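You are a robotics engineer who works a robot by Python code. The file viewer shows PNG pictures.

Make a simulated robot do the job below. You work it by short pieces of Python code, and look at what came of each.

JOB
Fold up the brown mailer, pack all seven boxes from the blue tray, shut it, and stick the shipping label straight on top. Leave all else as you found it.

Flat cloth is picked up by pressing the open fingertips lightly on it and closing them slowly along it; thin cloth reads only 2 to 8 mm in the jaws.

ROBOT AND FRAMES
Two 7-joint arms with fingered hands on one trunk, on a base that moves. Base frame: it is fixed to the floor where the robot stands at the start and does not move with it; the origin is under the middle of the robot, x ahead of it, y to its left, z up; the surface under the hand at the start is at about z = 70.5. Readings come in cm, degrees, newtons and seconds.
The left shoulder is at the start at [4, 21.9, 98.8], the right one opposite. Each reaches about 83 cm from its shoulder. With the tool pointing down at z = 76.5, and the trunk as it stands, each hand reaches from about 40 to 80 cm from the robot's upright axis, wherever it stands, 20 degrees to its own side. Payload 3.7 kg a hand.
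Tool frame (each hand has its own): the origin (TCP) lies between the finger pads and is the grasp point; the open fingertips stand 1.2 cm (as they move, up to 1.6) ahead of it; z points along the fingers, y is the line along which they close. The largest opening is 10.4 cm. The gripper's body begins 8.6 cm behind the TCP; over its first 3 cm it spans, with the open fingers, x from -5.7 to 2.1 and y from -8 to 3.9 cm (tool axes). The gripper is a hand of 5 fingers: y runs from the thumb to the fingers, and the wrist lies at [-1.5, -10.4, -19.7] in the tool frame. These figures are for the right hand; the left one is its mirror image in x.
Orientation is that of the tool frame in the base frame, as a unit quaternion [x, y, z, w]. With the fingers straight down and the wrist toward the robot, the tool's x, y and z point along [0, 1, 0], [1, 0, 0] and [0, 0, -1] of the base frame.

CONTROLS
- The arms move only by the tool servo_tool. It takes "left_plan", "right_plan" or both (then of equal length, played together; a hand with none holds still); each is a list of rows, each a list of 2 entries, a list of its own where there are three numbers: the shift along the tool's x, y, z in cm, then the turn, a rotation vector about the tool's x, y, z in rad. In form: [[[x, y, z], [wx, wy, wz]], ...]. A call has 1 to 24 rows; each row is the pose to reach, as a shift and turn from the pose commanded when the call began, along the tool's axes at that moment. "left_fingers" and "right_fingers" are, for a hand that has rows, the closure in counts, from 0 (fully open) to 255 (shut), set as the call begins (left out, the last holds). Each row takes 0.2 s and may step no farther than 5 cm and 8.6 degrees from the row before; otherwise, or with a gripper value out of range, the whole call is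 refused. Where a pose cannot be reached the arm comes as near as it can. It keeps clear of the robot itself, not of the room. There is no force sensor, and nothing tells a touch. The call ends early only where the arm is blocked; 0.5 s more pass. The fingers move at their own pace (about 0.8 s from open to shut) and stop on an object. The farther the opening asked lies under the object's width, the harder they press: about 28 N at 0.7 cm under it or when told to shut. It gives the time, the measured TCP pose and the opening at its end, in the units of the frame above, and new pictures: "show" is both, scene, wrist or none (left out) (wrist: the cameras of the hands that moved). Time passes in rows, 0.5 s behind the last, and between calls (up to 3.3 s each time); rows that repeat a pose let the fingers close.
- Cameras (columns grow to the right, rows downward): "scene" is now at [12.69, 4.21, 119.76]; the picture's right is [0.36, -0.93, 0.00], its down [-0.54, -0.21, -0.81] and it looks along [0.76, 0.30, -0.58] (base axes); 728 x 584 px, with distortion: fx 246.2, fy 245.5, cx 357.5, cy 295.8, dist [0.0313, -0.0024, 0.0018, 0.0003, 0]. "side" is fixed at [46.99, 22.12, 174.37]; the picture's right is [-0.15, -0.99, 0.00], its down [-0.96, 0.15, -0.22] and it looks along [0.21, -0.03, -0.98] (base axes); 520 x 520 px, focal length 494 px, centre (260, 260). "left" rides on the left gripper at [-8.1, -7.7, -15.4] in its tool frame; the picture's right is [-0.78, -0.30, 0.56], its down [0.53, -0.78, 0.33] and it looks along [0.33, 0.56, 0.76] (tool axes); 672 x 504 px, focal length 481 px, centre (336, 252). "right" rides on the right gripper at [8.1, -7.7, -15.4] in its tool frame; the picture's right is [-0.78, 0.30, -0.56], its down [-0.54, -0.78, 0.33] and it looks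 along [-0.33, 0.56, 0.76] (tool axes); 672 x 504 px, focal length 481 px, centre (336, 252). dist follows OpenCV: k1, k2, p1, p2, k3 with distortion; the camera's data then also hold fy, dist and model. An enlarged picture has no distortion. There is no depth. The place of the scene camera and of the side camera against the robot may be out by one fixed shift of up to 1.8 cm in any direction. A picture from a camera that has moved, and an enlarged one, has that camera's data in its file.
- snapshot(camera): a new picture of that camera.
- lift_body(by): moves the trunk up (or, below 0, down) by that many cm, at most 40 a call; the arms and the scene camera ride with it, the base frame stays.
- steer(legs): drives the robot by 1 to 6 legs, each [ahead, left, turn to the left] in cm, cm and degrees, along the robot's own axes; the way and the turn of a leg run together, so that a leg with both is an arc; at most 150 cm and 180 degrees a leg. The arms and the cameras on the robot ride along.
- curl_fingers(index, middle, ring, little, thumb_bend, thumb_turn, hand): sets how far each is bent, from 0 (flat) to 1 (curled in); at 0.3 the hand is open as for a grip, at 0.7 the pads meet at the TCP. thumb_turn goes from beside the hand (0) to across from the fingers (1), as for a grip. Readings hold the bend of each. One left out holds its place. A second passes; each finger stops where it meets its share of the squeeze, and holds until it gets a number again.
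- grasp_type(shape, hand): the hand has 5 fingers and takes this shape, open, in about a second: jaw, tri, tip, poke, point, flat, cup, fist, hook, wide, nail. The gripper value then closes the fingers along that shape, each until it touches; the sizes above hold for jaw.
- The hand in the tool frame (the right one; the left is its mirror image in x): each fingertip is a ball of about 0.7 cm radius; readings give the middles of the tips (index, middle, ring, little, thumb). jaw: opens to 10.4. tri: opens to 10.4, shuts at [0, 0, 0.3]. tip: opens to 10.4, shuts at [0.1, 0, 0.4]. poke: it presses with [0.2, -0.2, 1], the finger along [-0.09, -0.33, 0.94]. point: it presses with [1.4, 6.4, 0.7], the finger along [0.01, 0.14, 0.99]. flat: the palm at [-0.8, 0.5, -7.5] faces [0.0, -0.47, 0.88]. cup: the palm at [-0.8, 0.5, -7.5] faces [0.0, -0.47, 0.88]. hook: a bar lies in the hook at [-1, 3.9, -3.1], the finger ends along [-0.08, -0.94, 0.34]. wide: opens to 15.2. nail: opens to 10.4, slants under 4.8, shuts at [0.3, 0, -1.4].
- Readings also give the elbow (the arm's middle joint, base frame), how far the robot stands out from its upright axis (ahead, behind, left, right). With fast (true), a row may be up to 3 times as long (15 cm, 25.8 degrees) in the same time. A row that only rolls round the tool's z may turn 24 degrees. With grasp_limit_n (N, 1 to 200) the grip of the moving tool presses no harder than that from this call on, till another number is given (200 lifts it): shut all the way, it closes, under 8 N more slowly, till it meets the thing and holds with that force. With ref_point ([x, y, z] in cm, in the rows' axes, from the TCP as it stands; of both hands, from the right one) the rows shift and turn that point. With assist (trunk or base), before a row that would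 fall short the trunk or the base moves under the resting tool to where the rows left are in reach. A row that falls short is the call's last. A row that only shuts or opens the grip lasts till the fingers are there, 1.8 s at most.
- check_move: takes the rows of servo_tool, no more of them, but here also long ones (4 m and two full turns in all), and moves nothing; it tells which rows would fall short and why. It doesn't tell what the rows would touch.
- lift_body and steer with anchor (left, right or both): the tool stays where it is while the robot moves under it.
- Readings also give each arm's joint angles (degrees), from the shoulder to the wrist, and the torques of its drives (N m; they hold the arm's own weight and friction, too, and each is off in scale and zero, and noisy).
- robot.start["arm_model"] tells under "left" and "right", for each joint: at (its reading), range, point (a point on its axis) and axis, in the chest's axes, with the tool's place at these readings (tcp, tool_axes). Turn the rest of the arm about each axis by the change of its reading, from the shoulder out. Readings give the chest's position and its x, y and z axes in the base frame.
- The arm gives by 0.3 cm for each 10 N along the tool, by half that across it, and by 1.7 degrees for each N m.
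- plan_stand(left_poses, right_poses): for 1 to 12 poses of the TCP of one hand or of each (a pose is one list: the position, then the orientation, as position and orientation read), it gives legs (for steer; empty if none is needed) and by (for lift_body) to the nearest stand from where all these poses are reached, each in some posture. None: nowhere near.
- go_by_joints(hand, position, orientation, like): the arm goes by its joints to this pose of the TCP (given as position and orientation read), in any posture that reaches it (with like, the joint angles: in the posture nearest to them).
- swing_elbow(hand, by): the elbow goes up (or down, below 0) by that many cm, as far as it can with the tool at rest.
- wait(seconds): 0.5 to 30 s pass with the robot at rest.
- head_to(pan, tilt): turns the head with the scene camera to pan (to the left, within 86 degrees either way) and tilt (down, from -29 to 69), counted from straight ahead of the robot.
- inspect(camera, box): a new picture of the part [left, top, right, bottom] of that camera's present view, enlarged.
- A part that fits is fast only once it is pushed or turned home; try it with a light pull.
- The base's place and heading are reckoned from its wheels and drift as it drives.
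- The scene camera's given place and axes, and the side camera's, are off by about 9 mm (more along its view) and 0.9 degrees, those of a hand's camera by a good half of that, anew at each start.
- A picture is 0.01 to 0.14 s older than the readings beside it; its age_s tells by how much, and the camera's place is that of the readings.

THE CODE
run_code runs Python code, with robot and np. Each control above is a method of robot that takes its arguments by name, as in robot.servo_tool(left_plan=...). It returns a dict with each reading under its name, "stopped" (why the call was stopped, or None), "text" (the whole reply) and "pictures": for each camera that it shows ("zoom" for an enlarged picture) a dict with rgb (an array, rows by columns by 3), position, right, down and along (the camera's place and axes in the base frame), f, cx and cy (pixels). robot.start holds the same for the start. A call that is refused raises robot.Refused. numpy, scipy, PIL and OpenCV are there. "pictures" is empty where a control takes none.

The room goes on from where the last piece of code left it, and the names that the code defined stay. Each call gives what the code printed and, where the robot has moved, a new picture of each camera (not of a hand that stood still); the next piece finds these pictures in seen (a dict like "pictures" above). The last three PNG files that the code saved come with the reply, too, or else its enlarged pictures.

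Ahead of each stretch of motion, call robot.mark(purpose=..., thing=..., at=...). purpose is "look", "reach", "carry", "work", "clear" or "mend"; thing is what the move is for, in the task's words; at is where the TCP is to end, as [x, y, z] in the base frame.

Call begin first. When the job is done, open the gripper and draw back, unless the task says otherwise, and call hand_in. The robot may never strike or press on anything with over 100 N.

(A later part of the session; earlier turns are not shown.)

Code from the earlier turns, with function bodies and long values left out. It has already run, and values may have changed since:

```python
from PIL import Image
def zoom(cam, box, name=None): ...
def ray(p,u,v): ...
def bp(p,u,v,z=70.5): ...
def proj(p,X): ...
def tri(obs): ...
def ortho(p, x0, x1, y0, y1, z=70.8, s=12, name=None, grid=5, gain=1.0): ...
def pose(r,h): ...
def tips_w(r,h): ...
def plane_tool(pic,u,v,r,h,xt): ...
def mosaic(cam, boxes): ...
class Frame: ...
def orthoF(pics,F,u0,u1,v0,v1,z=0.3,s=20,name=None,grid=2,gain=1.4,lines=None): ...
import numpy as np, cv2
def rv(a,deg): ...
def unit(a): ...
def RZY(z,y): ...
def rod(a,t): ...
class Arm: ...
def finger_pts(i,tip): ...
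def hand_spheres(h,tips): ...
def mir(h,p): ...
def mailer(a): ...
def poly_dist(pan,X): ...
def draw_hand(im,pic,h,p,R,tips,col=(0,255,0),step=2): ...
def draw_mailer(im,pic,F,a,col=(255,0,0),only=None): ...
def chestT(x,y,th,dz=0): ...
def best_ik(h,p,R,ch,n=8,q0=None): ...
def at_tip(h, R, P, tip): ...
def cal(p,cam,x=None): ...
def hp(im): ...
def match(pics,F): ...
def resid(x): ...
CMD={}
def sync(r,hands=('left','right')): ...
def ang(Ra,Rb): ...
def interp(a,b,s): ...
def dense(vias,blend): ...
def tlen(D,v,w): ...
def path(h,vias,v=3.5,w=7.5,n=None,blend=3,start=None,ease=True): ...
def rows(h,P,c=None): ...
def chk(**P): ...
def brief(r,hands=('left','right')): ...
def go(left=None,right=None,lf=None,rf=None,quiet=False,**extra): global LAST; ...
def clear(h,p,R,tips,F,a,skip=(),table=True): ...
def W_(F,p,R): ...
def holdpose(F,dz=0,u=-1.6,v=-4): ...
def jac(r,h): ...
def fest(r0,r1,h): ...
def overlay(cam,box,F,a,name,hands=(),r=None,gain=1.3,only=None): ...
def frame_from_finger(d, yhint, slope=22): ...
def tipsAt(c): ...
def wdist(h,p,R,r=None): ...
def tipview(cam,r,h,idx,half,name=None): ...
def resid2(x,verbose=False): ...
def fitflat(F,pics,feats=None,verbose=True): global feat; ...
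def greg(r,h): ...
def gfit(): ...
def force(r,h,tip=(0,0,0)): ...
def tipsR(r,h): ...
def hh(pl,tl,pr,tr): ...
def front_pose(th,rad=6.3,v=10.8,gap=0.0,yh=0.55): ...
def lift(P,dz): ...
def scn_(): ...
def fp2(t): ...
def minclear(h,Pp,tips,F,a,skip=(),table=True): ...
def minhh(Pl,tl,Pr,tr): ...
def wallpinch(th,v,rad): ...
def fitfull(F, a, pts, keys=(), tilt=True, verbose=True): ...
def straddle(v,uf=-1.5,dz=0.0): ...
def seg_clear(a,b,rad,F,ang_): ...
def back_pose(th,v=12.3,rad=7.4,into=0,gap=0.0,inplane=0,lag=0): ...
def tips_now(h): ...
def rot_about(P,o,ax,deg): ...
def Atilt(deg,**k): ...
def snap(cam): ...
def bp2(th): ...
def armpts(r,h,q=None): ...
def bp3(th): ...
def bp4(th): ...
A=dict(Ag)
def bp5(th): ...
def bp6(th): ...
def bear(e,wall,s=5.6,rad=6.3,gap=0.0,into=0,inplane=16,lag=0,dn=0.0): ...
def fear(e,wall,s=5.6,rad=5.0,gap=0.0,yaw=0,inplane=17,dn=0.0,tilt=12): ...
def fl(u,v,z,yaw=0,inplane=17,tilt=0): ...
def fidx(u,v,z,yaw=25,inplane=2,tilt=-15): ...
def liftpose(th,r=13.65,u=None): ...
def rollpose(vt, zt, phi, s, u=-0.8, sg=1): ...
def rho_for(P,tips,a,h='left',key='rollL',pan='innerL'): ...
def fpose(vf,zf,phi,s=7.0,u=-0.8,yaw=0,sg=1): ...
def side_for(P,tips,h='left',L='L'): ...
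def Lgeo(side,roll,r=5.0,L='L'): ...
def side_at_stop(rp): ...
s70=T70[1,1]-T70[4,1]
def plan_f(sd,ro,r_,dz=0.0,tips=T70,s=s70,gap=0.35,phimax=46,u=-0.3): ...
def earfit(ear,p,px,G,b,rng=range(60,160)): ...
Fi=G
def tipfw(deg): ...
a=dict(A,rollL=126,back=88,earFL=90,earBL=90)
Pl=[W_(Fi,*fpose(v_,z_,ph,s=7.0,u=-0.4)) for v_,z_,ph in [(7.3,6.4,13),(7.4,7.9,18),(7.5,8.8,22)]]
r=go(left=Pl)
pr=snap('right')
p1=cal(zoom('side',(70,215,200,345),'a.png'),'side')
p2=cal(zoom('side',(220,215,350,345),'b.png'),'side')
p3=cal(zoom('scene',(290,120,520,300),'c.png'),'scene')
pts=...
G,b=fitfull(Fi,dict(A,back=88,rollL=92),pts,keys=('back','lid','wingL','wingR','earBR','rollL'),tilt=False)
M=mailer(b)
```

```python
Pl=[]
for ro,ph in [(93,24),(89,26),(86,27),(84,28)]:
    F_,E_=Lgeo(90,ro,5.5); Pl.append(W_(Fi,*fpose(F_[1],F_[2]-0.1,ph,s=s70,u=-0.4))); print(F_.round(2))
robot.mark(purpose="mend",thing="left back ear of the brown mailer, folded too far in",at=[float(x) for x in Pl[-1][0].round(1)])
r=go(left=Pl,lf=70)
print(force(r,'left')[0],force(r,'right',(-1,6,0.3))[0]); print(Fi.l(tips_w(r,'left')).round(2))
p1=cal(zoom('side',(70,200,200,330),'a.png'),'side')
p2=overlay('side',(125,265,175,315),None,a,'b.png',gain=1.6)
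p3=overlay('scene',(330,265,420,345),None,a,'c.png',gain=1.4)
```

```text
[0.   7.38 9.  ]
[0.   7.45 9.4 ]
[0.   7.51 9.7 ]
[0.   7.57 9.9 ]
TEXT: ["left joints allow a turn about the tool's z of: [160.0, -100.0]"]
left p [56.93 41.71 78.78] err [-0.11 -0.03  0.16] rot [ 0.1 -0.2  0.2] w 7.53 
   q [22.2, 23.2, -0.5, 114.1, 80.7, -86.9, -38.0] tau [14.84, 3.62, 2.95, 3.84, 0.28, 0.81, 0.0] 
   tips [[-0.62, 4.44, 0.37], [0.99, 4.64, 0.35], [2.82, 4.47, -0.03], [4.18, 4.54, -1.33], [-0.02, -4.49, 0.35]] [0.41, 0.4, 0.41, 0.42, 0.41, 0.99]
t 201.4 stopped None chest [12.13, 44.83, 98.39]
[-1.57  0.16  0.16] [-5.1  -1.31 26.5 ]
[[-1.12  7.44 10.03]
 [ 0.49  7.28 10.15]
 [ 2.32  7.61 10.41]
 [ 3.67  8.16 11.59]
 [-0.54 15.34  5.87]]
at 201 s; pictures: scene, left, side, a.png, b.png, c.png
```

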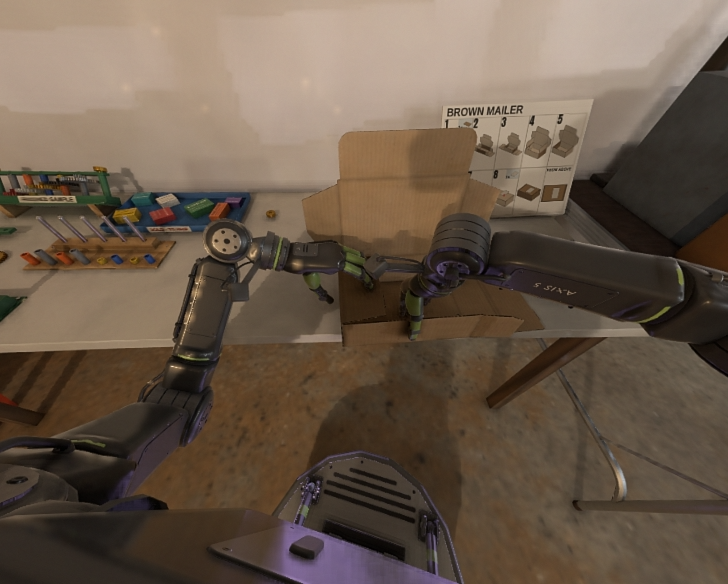

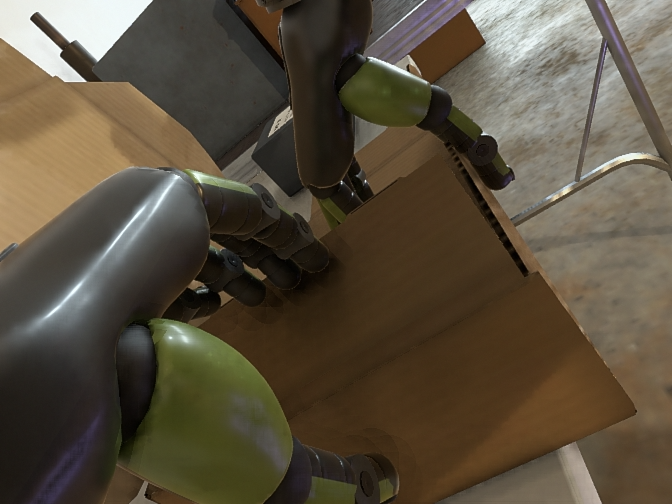

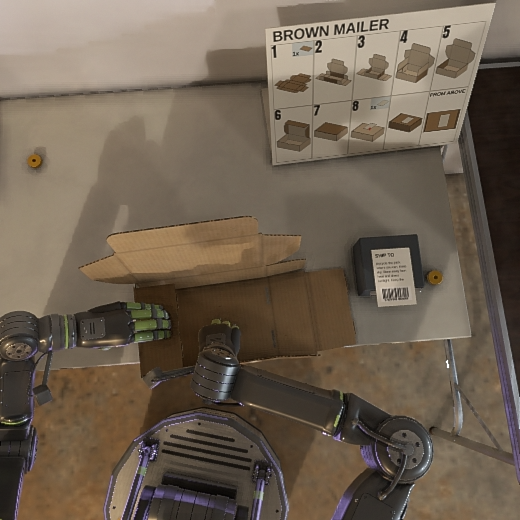

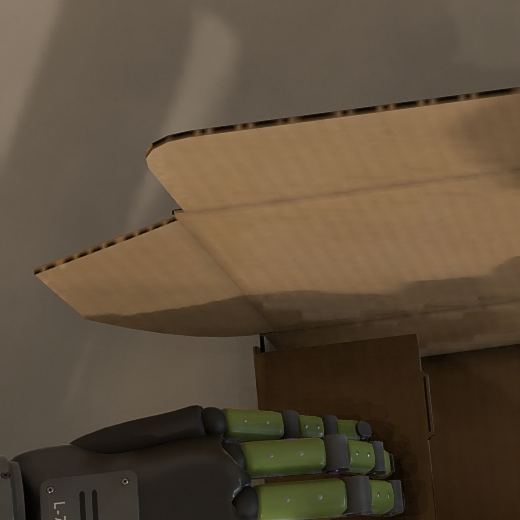

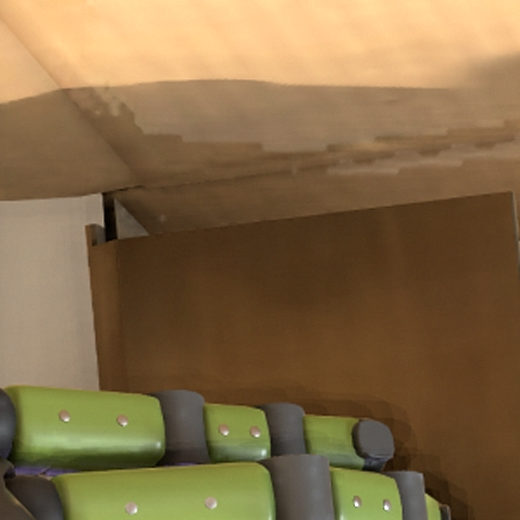

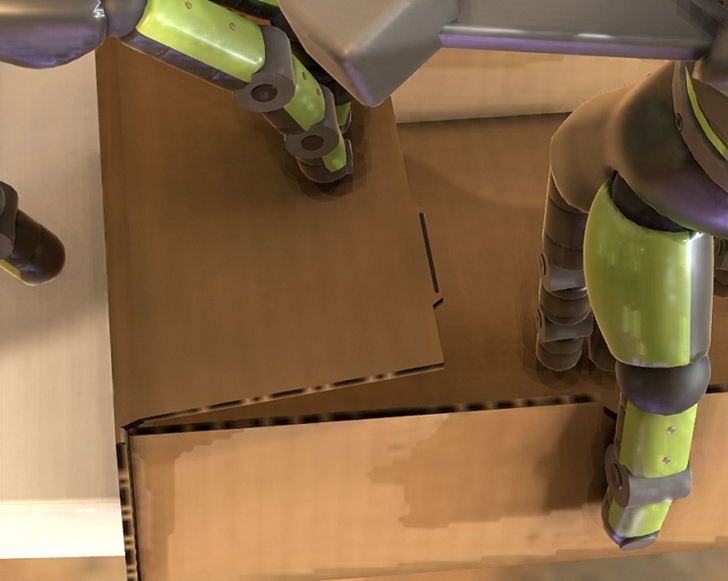

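```python
Pl=[]
for ro,ph in [(92,24),(100,20),(107,17)]:
    F_,E_=Lgeo(90,ro,5.6); Pl.append(W_(Fi,*fpose(F_[1],F_[2]-0.2,ph,s=s70,u=-0.4))); print(F_.round(2))
robot.mark(purpose="work",thing="left inner wall of the brown mailer",at=[float(x) for x in Pl[-1][0].round(1)])
r=go(left=Pl)
print(force(r,'left')[0],force(r,'right',(-1,6,0.3))[0]); print(Fi.l(tips_w(r,'left')).round(2))
p2=overlay('side',(125,265,195,335),None,a,'b.png',gain=1.4)
p3=overlay('scene',(330,265,420,345),None,a,'c.png',gain=1.4)
```

```text
[0.   7.29 9.1 ]
[0.   7.23 8.28]
[0.   7.26 7.56]
TEXT: ["left joints allow a turn about the tool's z of: [170.0, -90.0]"]
left p [56.99 41.73 77.11] err [-0.05  0.05  0.13] rot [-0.3 -0.3 -0. ] w 7.45 
   q [27.0, 25.2, -7.5, 113.9, 74.6, -91.0, -33.0] tau [14.89, 4.64, 3.29, 3.51, 0.01, 0.49, 0.01] 
   tips [[-0.71, 4.51, 0.41], [1.12, 4.39, 0.37], [2.82, 4.47, -0.03], [4.18, 4.54, -1.33], [-0.02, -4.49, 0.35]] [0.41, 0.41, 0.41, 0.42, 0.41, 0.99]
t 202.5 stopped None chest [12.11, 44.82, 98.39]
[-1.49 -1.95  0.49] [-5.24 -1.25 26.59]
[[-1.17  7.13  7.55]
 [ 0.66  7.26  7.56]
 [ 2.36  7.3   7.98]
 [ 3.71  7.62  9.25]
 [-0.46 15.74  4.94]]
at 202 s; pictures: scene, left, side, b.png, c.png
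```

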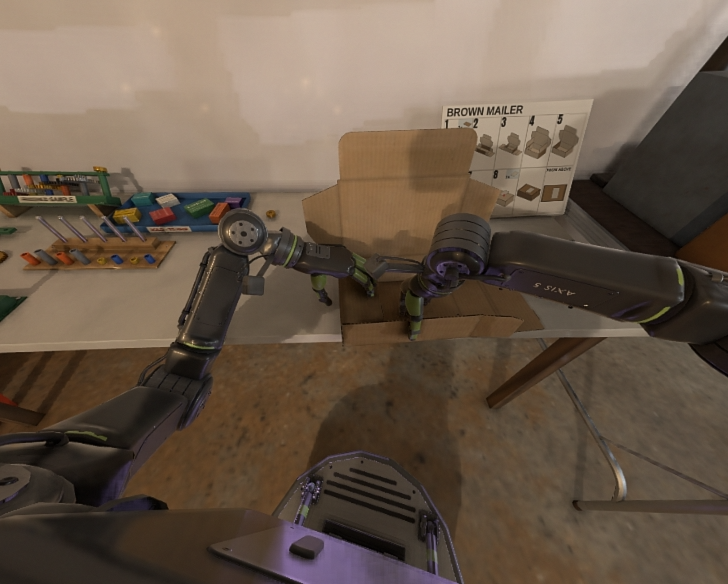

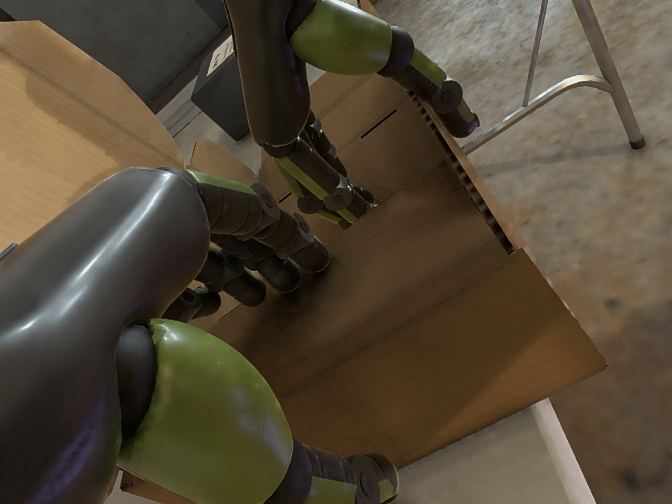

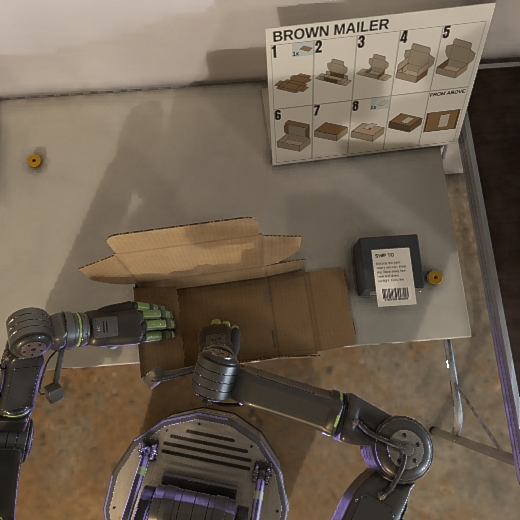

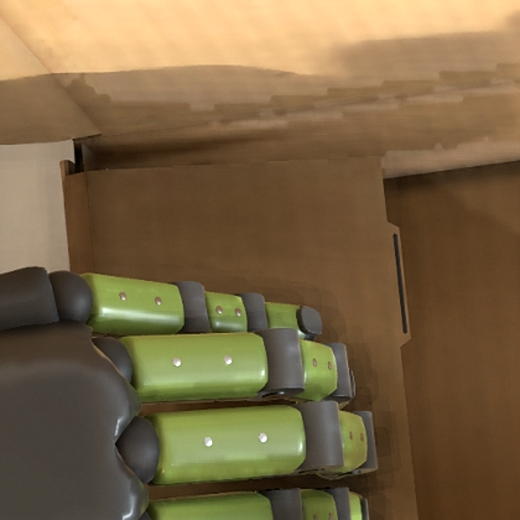

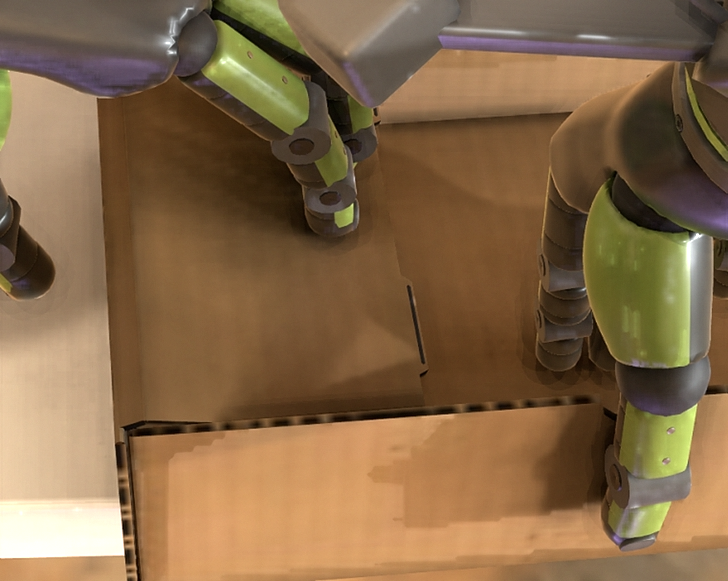

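```python
Pl=[W_(Fi,*rollpose(vt,zt,ph,7.0,u=-0.4)) for vt,zt,ph in [(14.75,4.9,15),(14.55,4.4,12),(14.5,4.0,9),(14.5,3.7,6)]]
robot.mark(purpose="work",thing="left inner wall of the brown mailer",at=[float(x) for x in Pl[-1][0].round(1)])
r=go(left=Pl,lf=120)
print(force(r,'left')[0],force(r,'right',(-1,6,0.3))[0]); print(Fi.l(tips_w(r,'left')).round(2))
a=dict(A,rollL=132,back=85,earFL=90,earBL=90)
p1=overlay('side',(105,255,245,395),Fi,a,'a.png',hands=('left',))
p2=overlay('scene',(315,245,455,365),None,a,'b.png',hands=('left',))
```

```text
TEXT: ["left joints allow a turn about the tool's z of: [170.0, -80.0]"]
left p [56.93 41.16 75.04] err [-0.1   0.14  0.15] rot [ 0.2 -0.1  0.1] w 5.76 
   q [32.4, 25.0, -16.5, 112.0, 67.3, -95.8, -28.2] tau [15.85, 1.96, 3.04, 3.19, 0.04, 0.67, 0.03] 
   tips [[-0.55, 3.62, 0.36], [1.14, 3.93, 0.46], [2.92, 3.59, 0.04], [4.29, 3.58, -1.24], [0.01, -3.29, 0.34]] [0.48, 0.45, 0.48, 0.5, 0.48, 1.0]
t 203.8 stopped None chest [12.12, 44.83, 98.39]
[-1.35  0.75  1.48] [-5.26 -1.38 26.57]
[[-1.04  7.35  4.55]
 [ 0.65  7.03  4.48]
 [ 2.43  7.42  4.87]
 [ 3.79  7.56  6.14]
 [-0.49 14.23  3.87]]
at 204 s; pictures: scene, left, side, a.png, b.png
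```

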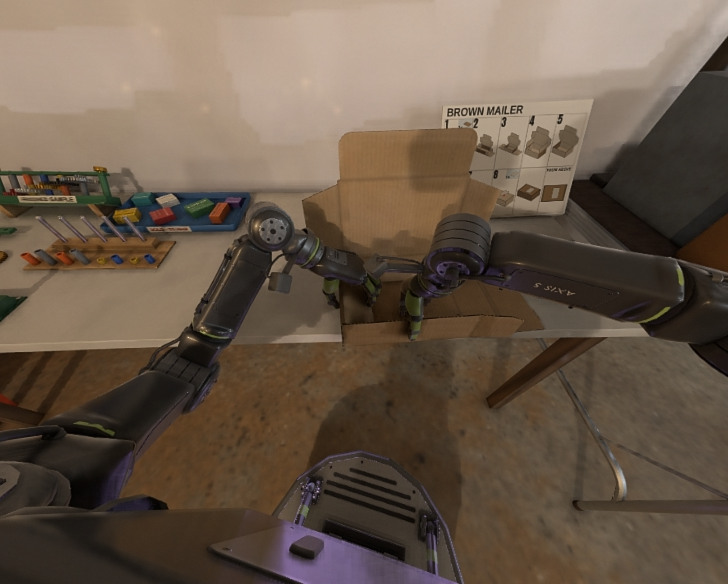

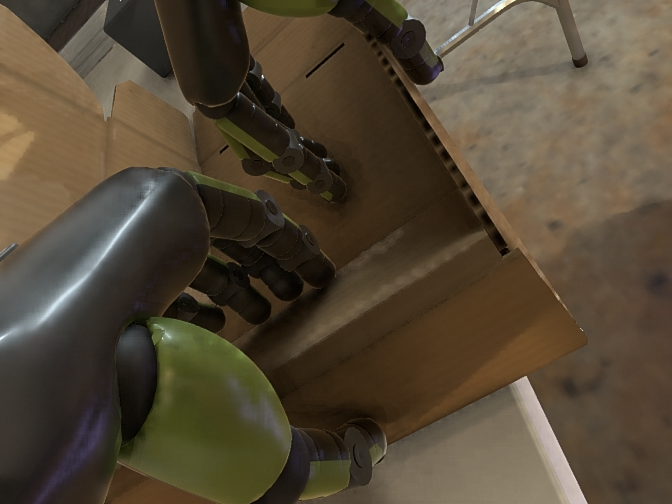

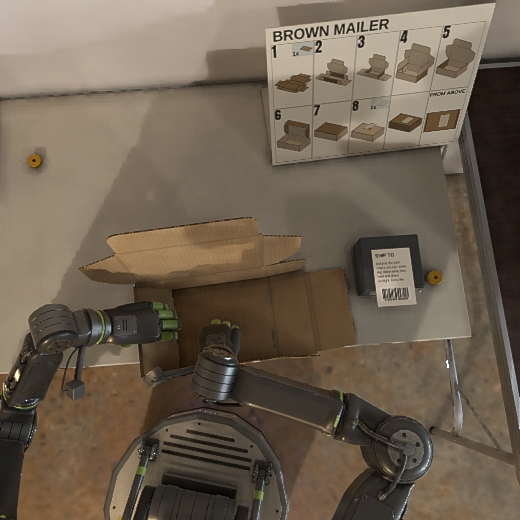

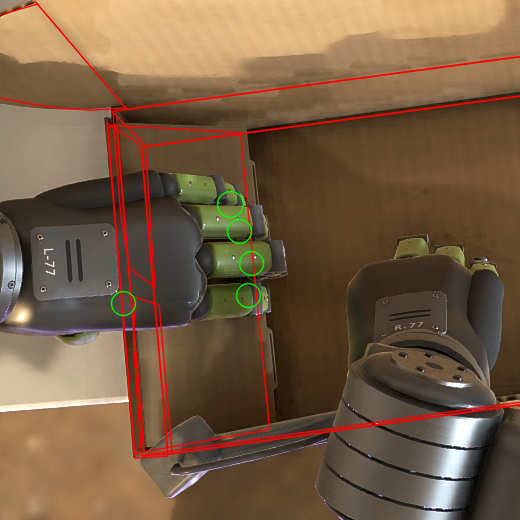

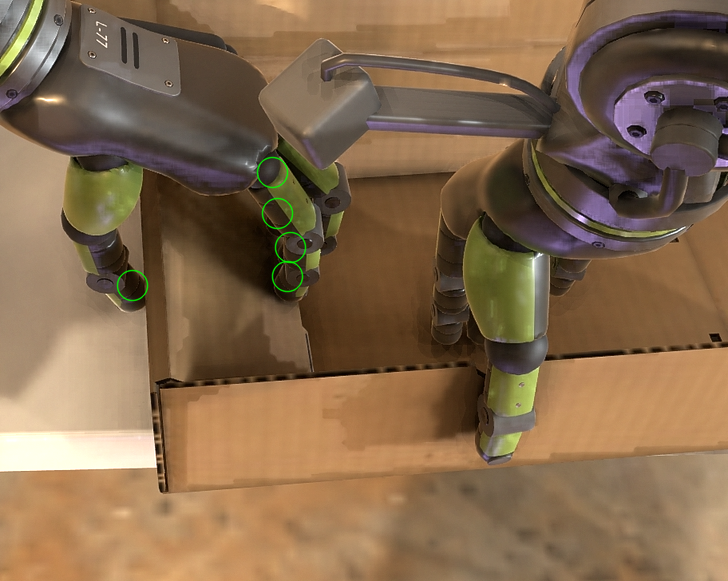

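```python
robot.mark(purpose="work",thing="left inner wall of the brown mailer, against the ears",at=[float(x) for x in CMD['left'][0].round(1)])
r=robot.curl_fingers(index=0.88,middle=0.88,ring=0.88,little=0.88,hand='left'); LAST=r; brief(r)
print(r['text'][:300])
print(force(r,'left')[0],force(r,'right',(-1,6,0.3))[0]); print(Fi.l(tips_w(r,'left')).round(2))
a=dict(A,rollL=180,back=85,earFL=90,earBL=90)
p1=overlay('side',(105,255,245,395),None,a,'a.png',hands=('left',))
p2=overlay('scene',(315,245,455,365),None,a,'b.png',hands=('left',))
```

```text
left p [56.9  40.99 74.94] err [-0.13 -0.03  0.05] rot [ 0.3  0.  -0.2] w 3.86 
   q [32.5, 25.0, -16.7, 111.9, 67.3, -95.8, -28.3] tau [17.01, 2.07, 3.8, 3.41, 0.15, 0.74, 0.06] 
   tips [[-0.58, 2.06, 0.35], [0.92, -0.07, -1.04], [2.56, -0.33, -1.3], [3.34, -0.61, -2.17], [0.03, -3.43, 0.33]] [0.6, 0.76, 0.76, 0.78, 0.55, 1.0]
right p [50.02 29.72 74.07] err [ 0.21 -0.01  0.87] rot [-0.1 -2.9  0. ] w 6.44 
   q [83.5, 23.1, -87.0, 107.0, -110.0, 85.5, -114.5] tau [4.82, -1.02, 1.14, -2.36, 0.53, 0.11, 0.14] 
   tips [[0.54, 5.77, 0.32], [-1.12, 5.86, 0.44], [-2.67, 5.92, 0.02], [-4.31, 5.65, -1.94], [0.47, -2.08, 0.55]] [0.3, 0.31, 0.3, 0.31, 0.42, 0.98]
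t 205.1 stopped None chest [12.13, 44.81, 98.39]
time: 205.1
left_position: [56.9, 40.99, 74.94]
left_orientation: [0.999, -0.013, -0.001, 0.05]
left_gripper_width: 3.86
left_shape: fingers
left_bend: [0.6, 0.76, 0.76, 0.78, 0.55, 1.0]
left_fingertips: [[-0.58, 2.06, 0.35], [0.92, -0.07, -1.04], [2.56, -0.33, -1.3], [3.34, -0.61, -2.17], [0.03, -3
[-1.32 -0.43 -1.24] [-5.18 -0.98 26.2 ]
[[-1.11  8.73  4.3 ]
 [ 0.4  10.99  5.47]
 [ 2.04 11.27  5.7 ]
 [ 2.82 11.63  6.54]
 [-0.49 14.2   3.77]]
at 205 s; pictures: scene, left, side, a.png, b.png
```

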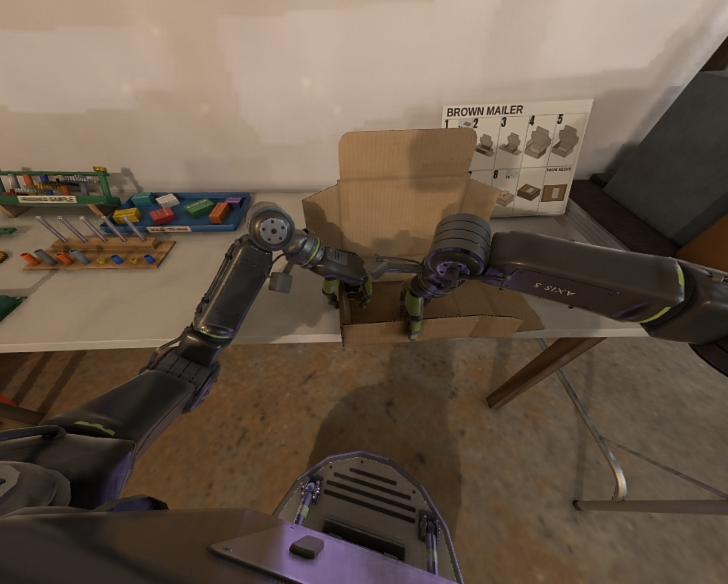

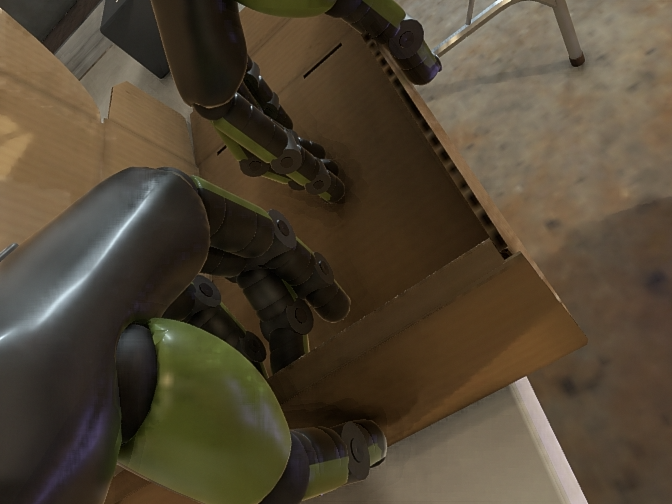

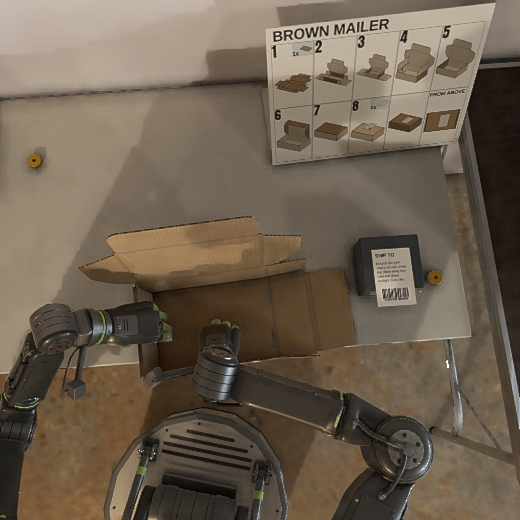

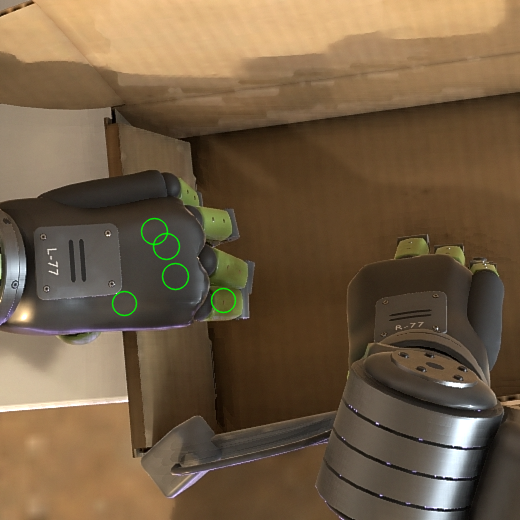

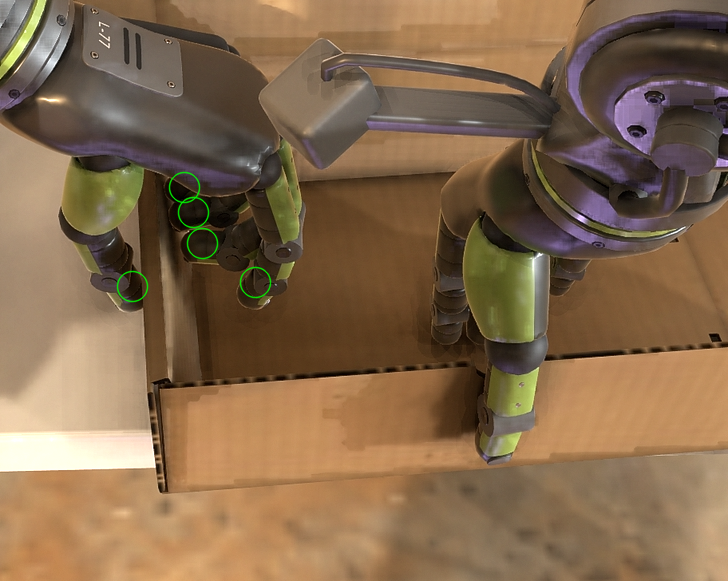

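```python
r=robot.wait(seconds=0.5); LAST=r; brief(r,('left',))
print([l for l in r['text'].split('\n') if not any(l.startswith(k) for k in ('left_','right_','chest','robot','stands','trunk','head','time'))])
print(Fi.l(tips_w(r,'left')).round(2))
p1=overlay('side',(125,275,185,335),None,a,'a.png',gain=1.6)
p2=overlay('side',(125,330,185,390),None,a,'b.png',gain=1.6)
pr=snap('right'); Image.fromarray(np.clip(pr['rgb']*1.6,0,255).astype(np.uint8)).save('c.png')
```

```text
left p [56.92 41.03 74.92] err [-0.11  0.01  0.03] rot [ 0.4  0.  -0.3] w 3.81 
   q [32.6, 25.0, -16.7, 111.8, 67.3, -95.9, -28.4] tau [16.27, 2.7, 4.18, 3.93, 0.21, 1.08, 0.08] 
   tips [[-0.75, 1.9, 0.46], [1.04, -0.33, -1.34], [2.44, -0.6, -1.52], [3.48, -0.86, -2.32], [0.0, -3.32, 0.17]] [0.6, 0.78, 0.78, 0.79, 0.55, 1.0]
t 206.0 stopped None chest [12.14, 44.82, 98.39]
[]
[[-1.27  8.93  4.15]
 [ 0.54 11.31  5.72]
 [ 1.94 11.59  5.87]
 [ 2.98 11.92  6.64]
 [-0.49 14.15  3.93]]
at 206 s; pictures: scene, side, a.png, b.png, c.png
```

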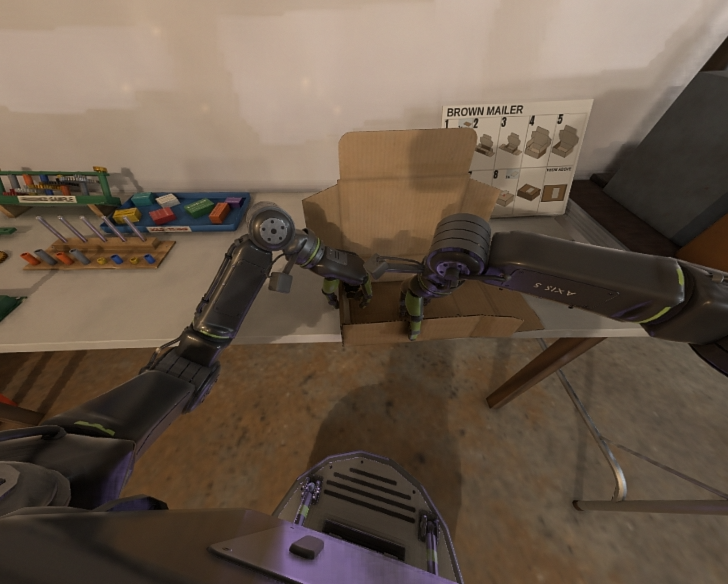

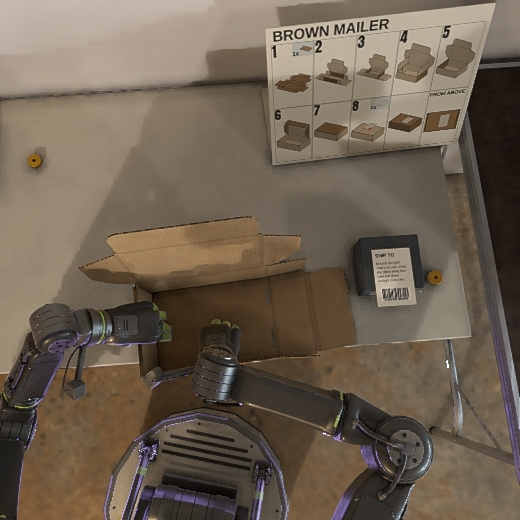

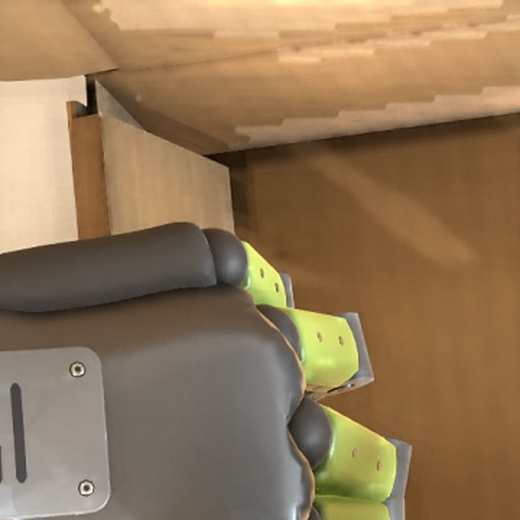

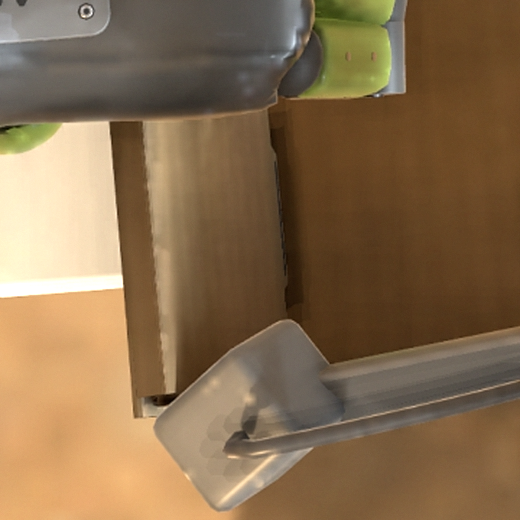

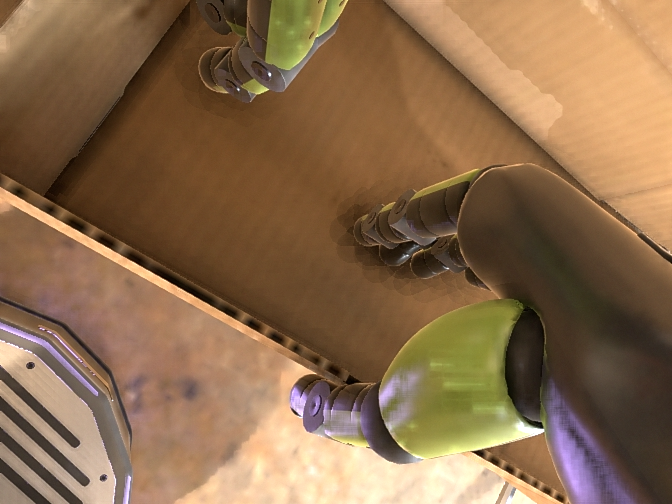

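```python
Pl=[W_(Fi,*rollpose(vt,zt,ph,7.0,u=-0.4)) for vt,zt,ph in [(14.5,2.9,5),(14.5,2.1,4),(14.5,1.45,3)]]
robot.mark(purpose="work",thing="left inner wall of the brown mailer, tabs into their slots",at=[float(x) for x in Pl[-1][0].round(1)])
r=go(left=Pl)
print(force(r,'left')[0],force(r,'right',(-1,6,0.3))[0]); print(Fi.l(tips_w(r,'left')).round(2))
p1=overlay('side',(125,275,185,335),None,a,'a.png',gain=1.6)
p2=overlay('side',(125,330,185,390),None,a,'b.png',gain=1.6)
pr=snap('right'); Image.fromarray(np.clip(pr['rgb']*1.6,0,255).astype(np.uint8)).save('c.png')
```

```text
TEXT: ["left joints allow a turn about the tool's z of: [170.0, -100.0]"]
left p [56.91 41.02 72.88] err [-0.11  0.03  0.44] rot [ 0.1 -0.3 -0. ] w 3.79 
   q [31.7, 25.0, -19.2, 110.8, 64.5, -95.1, -29.2] tau [12.59, 3.32, 2.1, 2.94, 0.01, 0.27, 0.11] 
   tips [[-0.75, 1.9, 0.46], [1.04, -0.33, -1.34], [2.48, -0.91, -1.86], [3.6, -0.91, -2.46], [0.0, -3.32, 0.17]] [0.6, 0.78, 0.79, 0.79, 0.58, 1.0]
t 207.0 stopped None chest [12.1, 44.82, 98.39]
[-0.27  1.01  6.06] [-4.54 -0.84 24.79]
[[-1.27  8.93  2.01]
 [ 0.52 11.24  3.71]
 [ 1.96 11.85  4.2 ]
 [ 3.07 11.88  4.81]
 [-0.51 14.16  2.04]]
at 207 s; pictures: scene, left, side, a.png, b.png, c.png
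```

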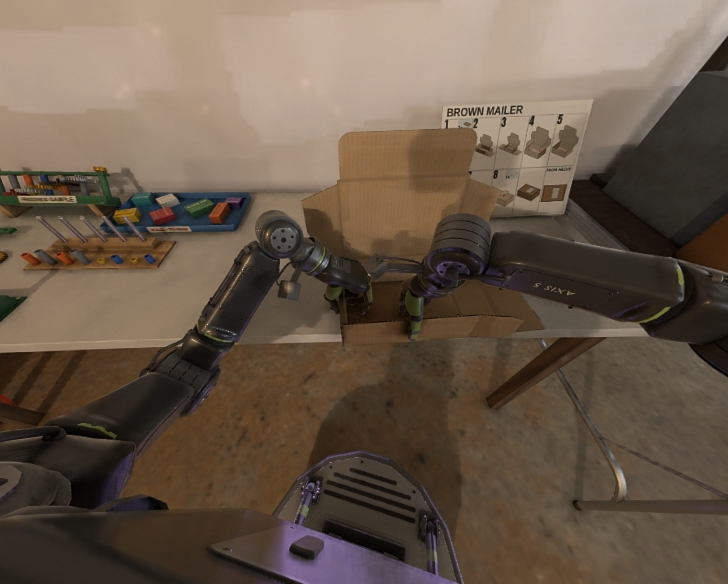

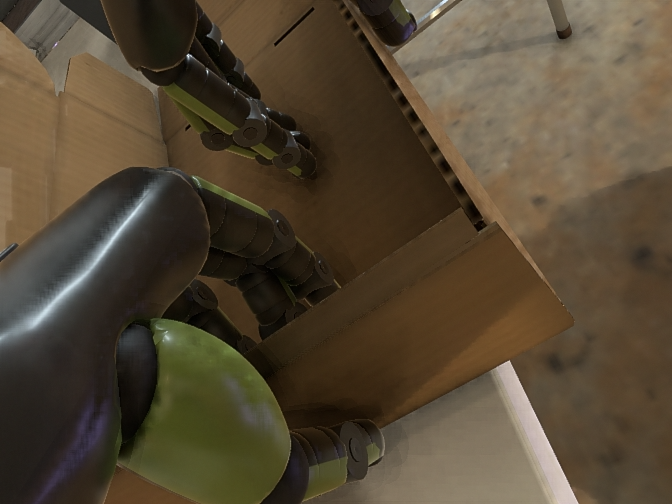

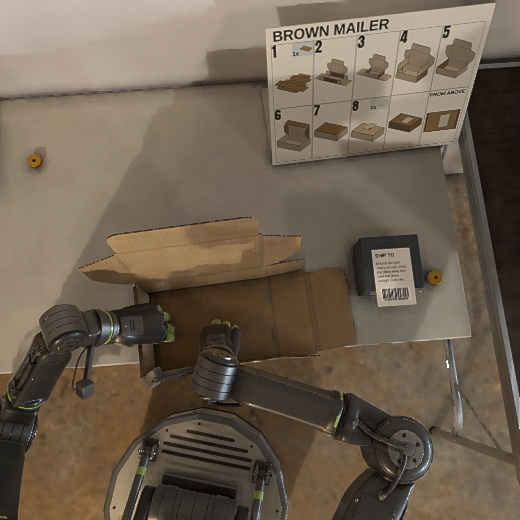

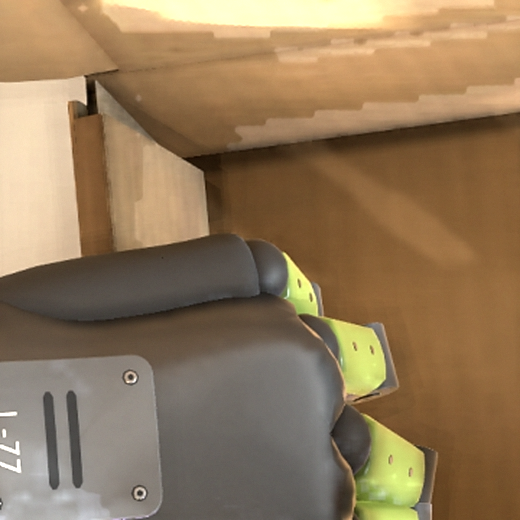

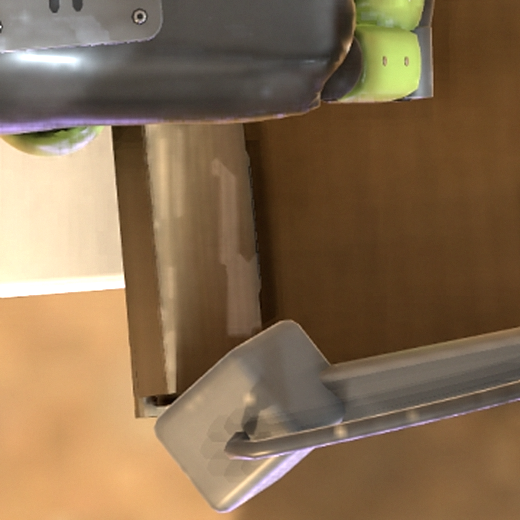

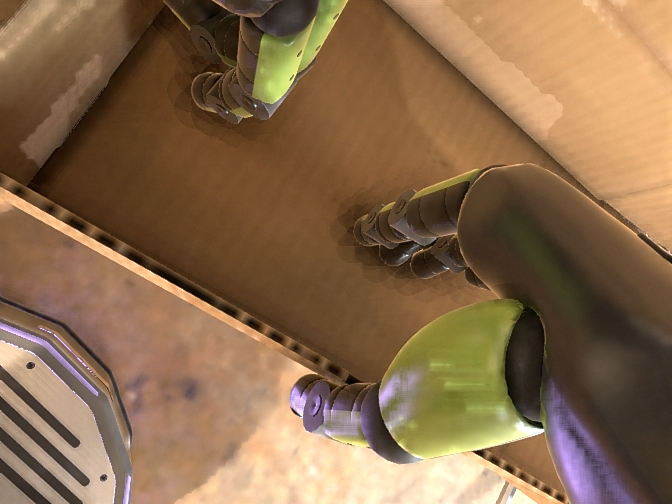

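```python
for p,px,z in [(p1,(204,171),0.4),(p2,(246,125),0.4),(p2,(262,325),0.4),(p1,(70,103),8.1),(p2,(136,417),8.1),(p1,(104,114),8.15),(p2,(163,398),8.15)]:
    print(px,Fi.l(bp(p,*px,70.5+z)).round(2))
q=cal(zoom('right',(0,20,200,220),'a.png'),'right'); Image.fromarray(np.clip(q['rgb']*2.2,0,255).astype(np.uint8)).save('a.png')
q=cal(zoom('side',(145,345,165,370),'b.png'),'side'); Image.fromarray(np.clip(q['rgb']*2.2,0,255).astype(np.uint8)).save('b.png')
print(LAST['text'][:200]); print([k for k in LAST.keys()])
```

```text
(204, 171) [ 8.38 12.11  0.4 ]
(246, 125) [-2.15 12.03  0.4 ]
(262, 325) [-6.87 12.07  0.4 ]
(70, 103) [ 8.96 13.44  8.1 ]
(136, 417) [-8.72 13.42  8.1 ]
(104, 114) [ 8.6  12.69  8.15]
(163, 398) [-8.4  12.79  8.15]
time: 207.0
left_position: [56.91, 41.02, 72.88]
left_orientation: [1.0, -0.012, 0.002, 0.025]
left_gripper_width: 3.79
left_shape: fingers
left_bend: [0.6, 0.78, 0.79, 0.79, 0.58, 1.0]
left_fingertip
['stopped', 'text', 'time', 'left_position', 'left_orientation', 'left_gripper_width', 'left_shape', 'left_bend', 'left_fingertips', 'left_joint angles', 'left_joint torques', 'left_elbow', 'right_position', 'right_orientation', 'right_gripper_width', 'right_shape', 'right_bend', 'right_fingertips', 'right_joint angles', 'right_joint torques', 'right_elbow', "left joints allow a turn about the tool's z of", 'trunk travel left (down, up)', 'robot x, y, heading', 'stands out', 'chest position', 'chest axes', 'head pan, tilt', 'pictures']
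at 207 s; pictures: a.png, b.png
```

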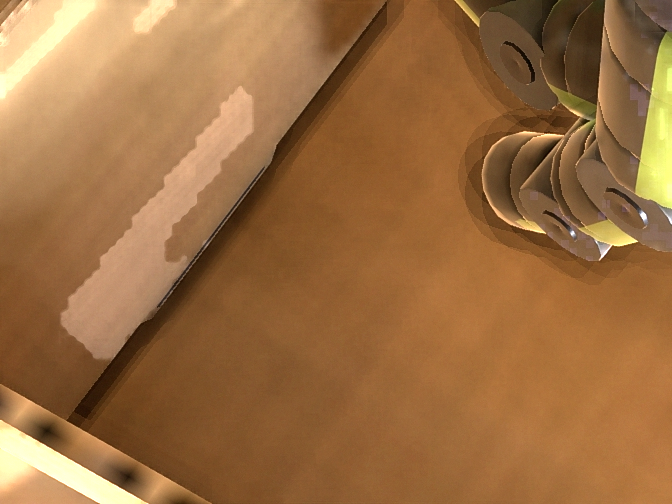

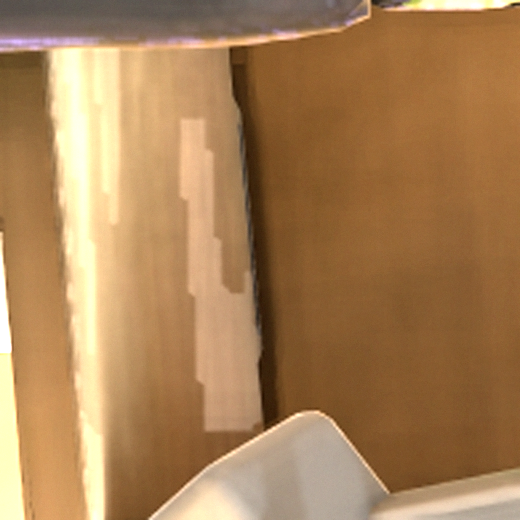

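```python
R0=Fi.R@RZY(np.array([0,0,-1.]),np.array([0,-1.,0]))
Pp=(Fi.w([-0.6,12.85,2.3]),R0)
Pl=[interp(CMD['left'],Pp,0.55),Pp,Pp]
robot.mark(purpose="work",thing="left inner wall of the brown mailer, tabs into their slots",at=[float(x) for x in Pp[0].round(1)])
r=go(left=Pl,lf=255)
print(force(r,'left')[0],force(r,'right',(-1,6,0.3))[0]); print(Fi.l(tips_w(r,'left')).round(2))
def gsave(cam,box,name,g=2.0):
    q=cal(zoom(cam,box),cam); Image.fromarray(np.clip(q['rgb'].astype(float)*g,0,255).astype(np.uint8)).save(name); return q
p1=gsave('side',(125,275,185,335),'a.png',1.6); p2=gsave('side',(125,330,185,390),'b.png',1.6); p3=gsave('right',(0,20,200,220),'c.png',2.2)
```

```text
TEXT: ["left joints allow a turn about the tool's z of: [170.0, -80.0]"]
left p [56.79 43.1  72.63] err [-0.08  0.08 -0.17] rot [ 0.1 -0.  -0.1] w 1.33 
   q [31.3, 27.4, -18.6, 112.2, 65.5, -97.5, -28.5] tau [18.03, 1.94, 5.22, 4.94, 0.54, 1.69, 0.02] 
   tips [[-0.52, 0.77, 0.36], [1.03, 0.85, 0.19], [2.7, 1.11, -0.01], [4.27, 1.24, -1.19], [-0.05, -1.02, 0.05]] [0.7, 0.7, 0.69, 0.68, 0.64, 1.0]
t 208.1 stopped None chest [12.16, 44.87, 98.38]
[-2.01  2.19 -6.2 ] [-6.27 -1.96 27.2 ]
[[-1.2  12.16  1.77]
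 [ 0.35 12.07  1.94]
 [ 2.02 11.81  2.14]
 [ 3.59 11.68  3.32]
 [-0.73 13.94  2.08]]
at 208 s; pictures: scene, left, side, a.png, b.png, c.png
```

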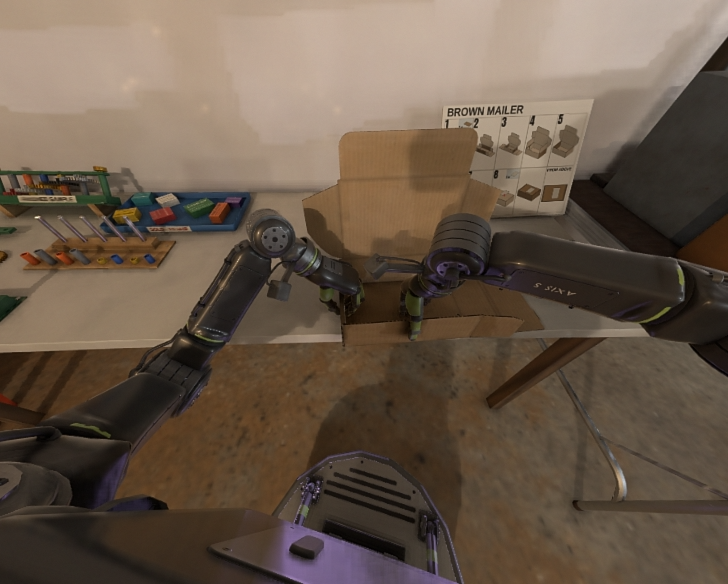

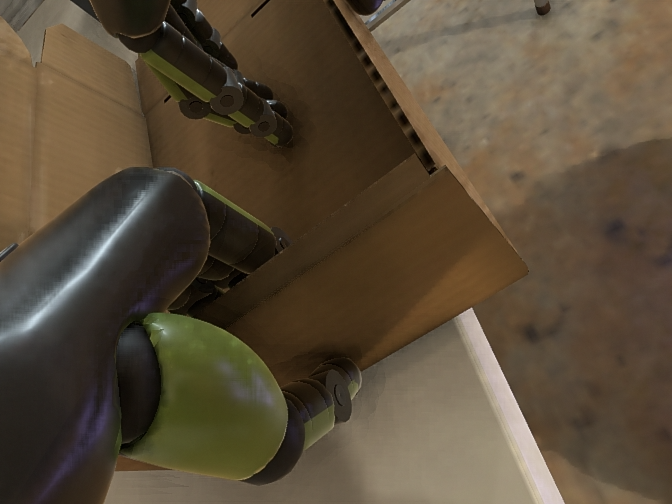

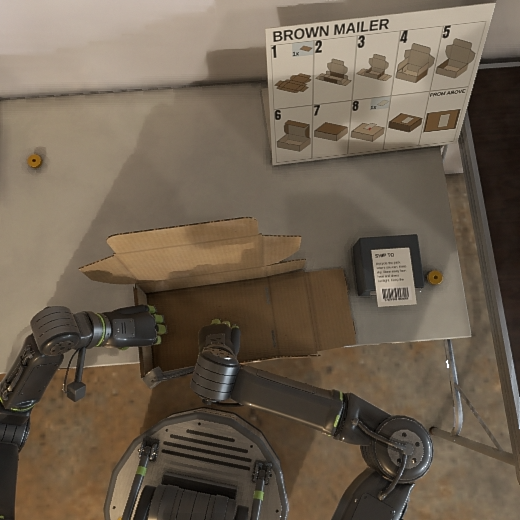

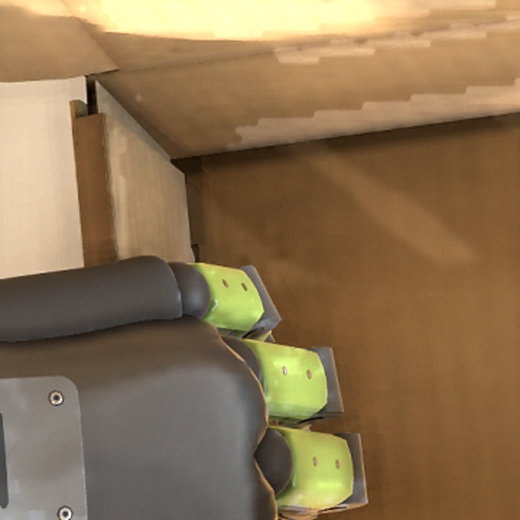

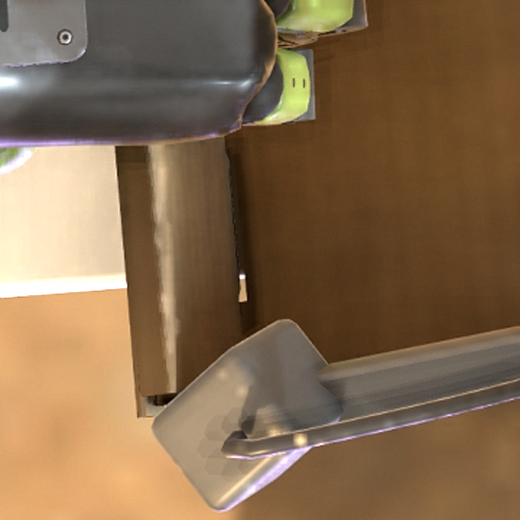

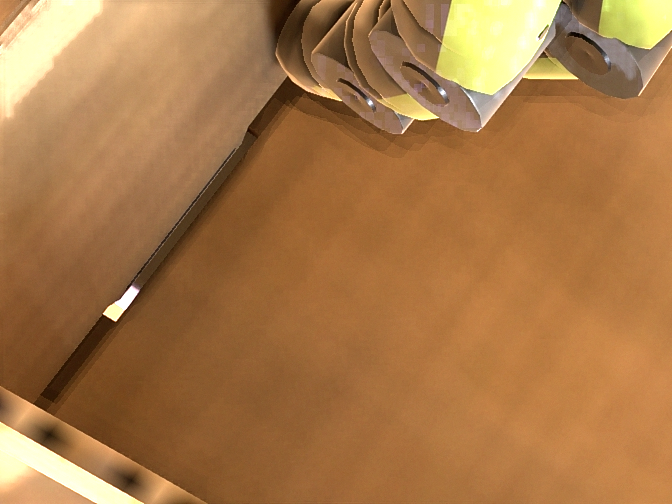

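```python
TL=tipsR(LAST,'left'); a=dict(A,rollL=180,back=85,earFL=90,earBL=90)
def pinchpose(phi,z,u=-0.6,v=12.9,sg=1):
    p=np.radians(phi); R=RZY(np.array([0,-sg*np.sin(p),-np.cos(p)]),np.array([0,-sg*np.cos(p),np.sin(p)]))
    return np.array([u,sg*v,z])-R@np.array([0,0,0.3])+np.array([0,0,-0.3]),R
for phi in (0,10,20,28,35,42):
    for z in (2.3,1.7):
        P=W_(Fi,*pinchpose(phi,z)); c=clear('left',*P,TL,Fi,a)
        print(phi,z,{k:c[k] for k in c if k in('stripL','table','base')},Fi.l(P[0]+mir('left',TL)@P[1].T)[[0,4]].round(1).tolist())
```

```text
0 2.3 {'stripL': (0.82, 'thumbMC'), 'base': (0.98, 'index'), 'table': (1.24, 'index')} [[-1.1, 12.1, 1.9], [-0.7, 13.9, 2.2]]
0 1.7 {'base': (0.38, 'index'), 'stripL': (0.62, 'thumbMC'), 'table': (0.64, 'index')} [[-1.1, 12.1, 1.3], [-0.7, 13.9, 1.7]]
10 2.3 {'stripL': (0.33, 'littleP'), 'base': (1.11, 'index'), 'table': (1.37, 'thumb')} [[-1.1, 12.1, 2.1], [-0.7, 13.9, 2.1]]
10 1.7 {'stripL': (0.06, 'littleP'), 'base': (0.51, 'index'), 'table': (0.77, 'thumb')} [[-1.1, 12.1, 1.5], [-0.7, 13.9, 1.5]]
20 2.3 {'stripL': (-0.53, 'littleP'), 'base': (1.02, 'thumb'), 'table': (1.19, 'thumb')} [[-1.1, 12.2, 2.2], [-0.7, 13.9, 1.9]]
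20 1.7 {'stripL': (-0.84, 'littleP'), 'base': (0.47, 'thumb'), 'table': (0.59, 'thumb')} [[-1.1, 12.2, 1.6], [-0.7, 13.9, 1.3]]
28 2.3 {'stripL': (-0.98, 'littleP'), 'base': (0.88, 'thumb'), 'table': (1.04, 'thumb')} [[-1.1, 12.2, 2.3], [-0.6, 13.9, 1.7]]
28 1.7 {'stripL': (-0.99, 'indexP'), 'base': (0.33, 'thumb'), 'table': (0.44, 'thumb')} [[-1.1, 12.2, 1.7], [-0.6, 13.9, 1.1]]
35 2.3 {'stripL': (-0.99, 'ringP'), 'base': (0.75, 'thumb'), 'table': (0.92, 'thumb')} [[-1.1, 12.2, 2.4], [-0.7, 13.9, 1.6]]
35 1.7 {'stripL': (-0.96, 'middleP'), 'base': (0.21, 'thumb'), 'table': (0.32, 'thumb')} [[-1.1, 12.2, 1.8], [-0.7, 13.9, 1.0]]
42 2.3 {'stripL': (-0.95, 'middleP'), 'base': (0.62, 'thumb'), 'table': (0.8, 'thumb')} [[-1.1, 12.3, 2.5], [-0.7, 13.8, 1.5]]
42 1.7 {'stripL': (-0.52, 'middleP'), 'base': (0.08, 'thumb'), 'table': (0.2, 'thumb')} [[-1.1, 12.3, 1.9], [-0.7, 13.8, 0.9]]
at 208 s; pictures: none, as the robot has not moved
```

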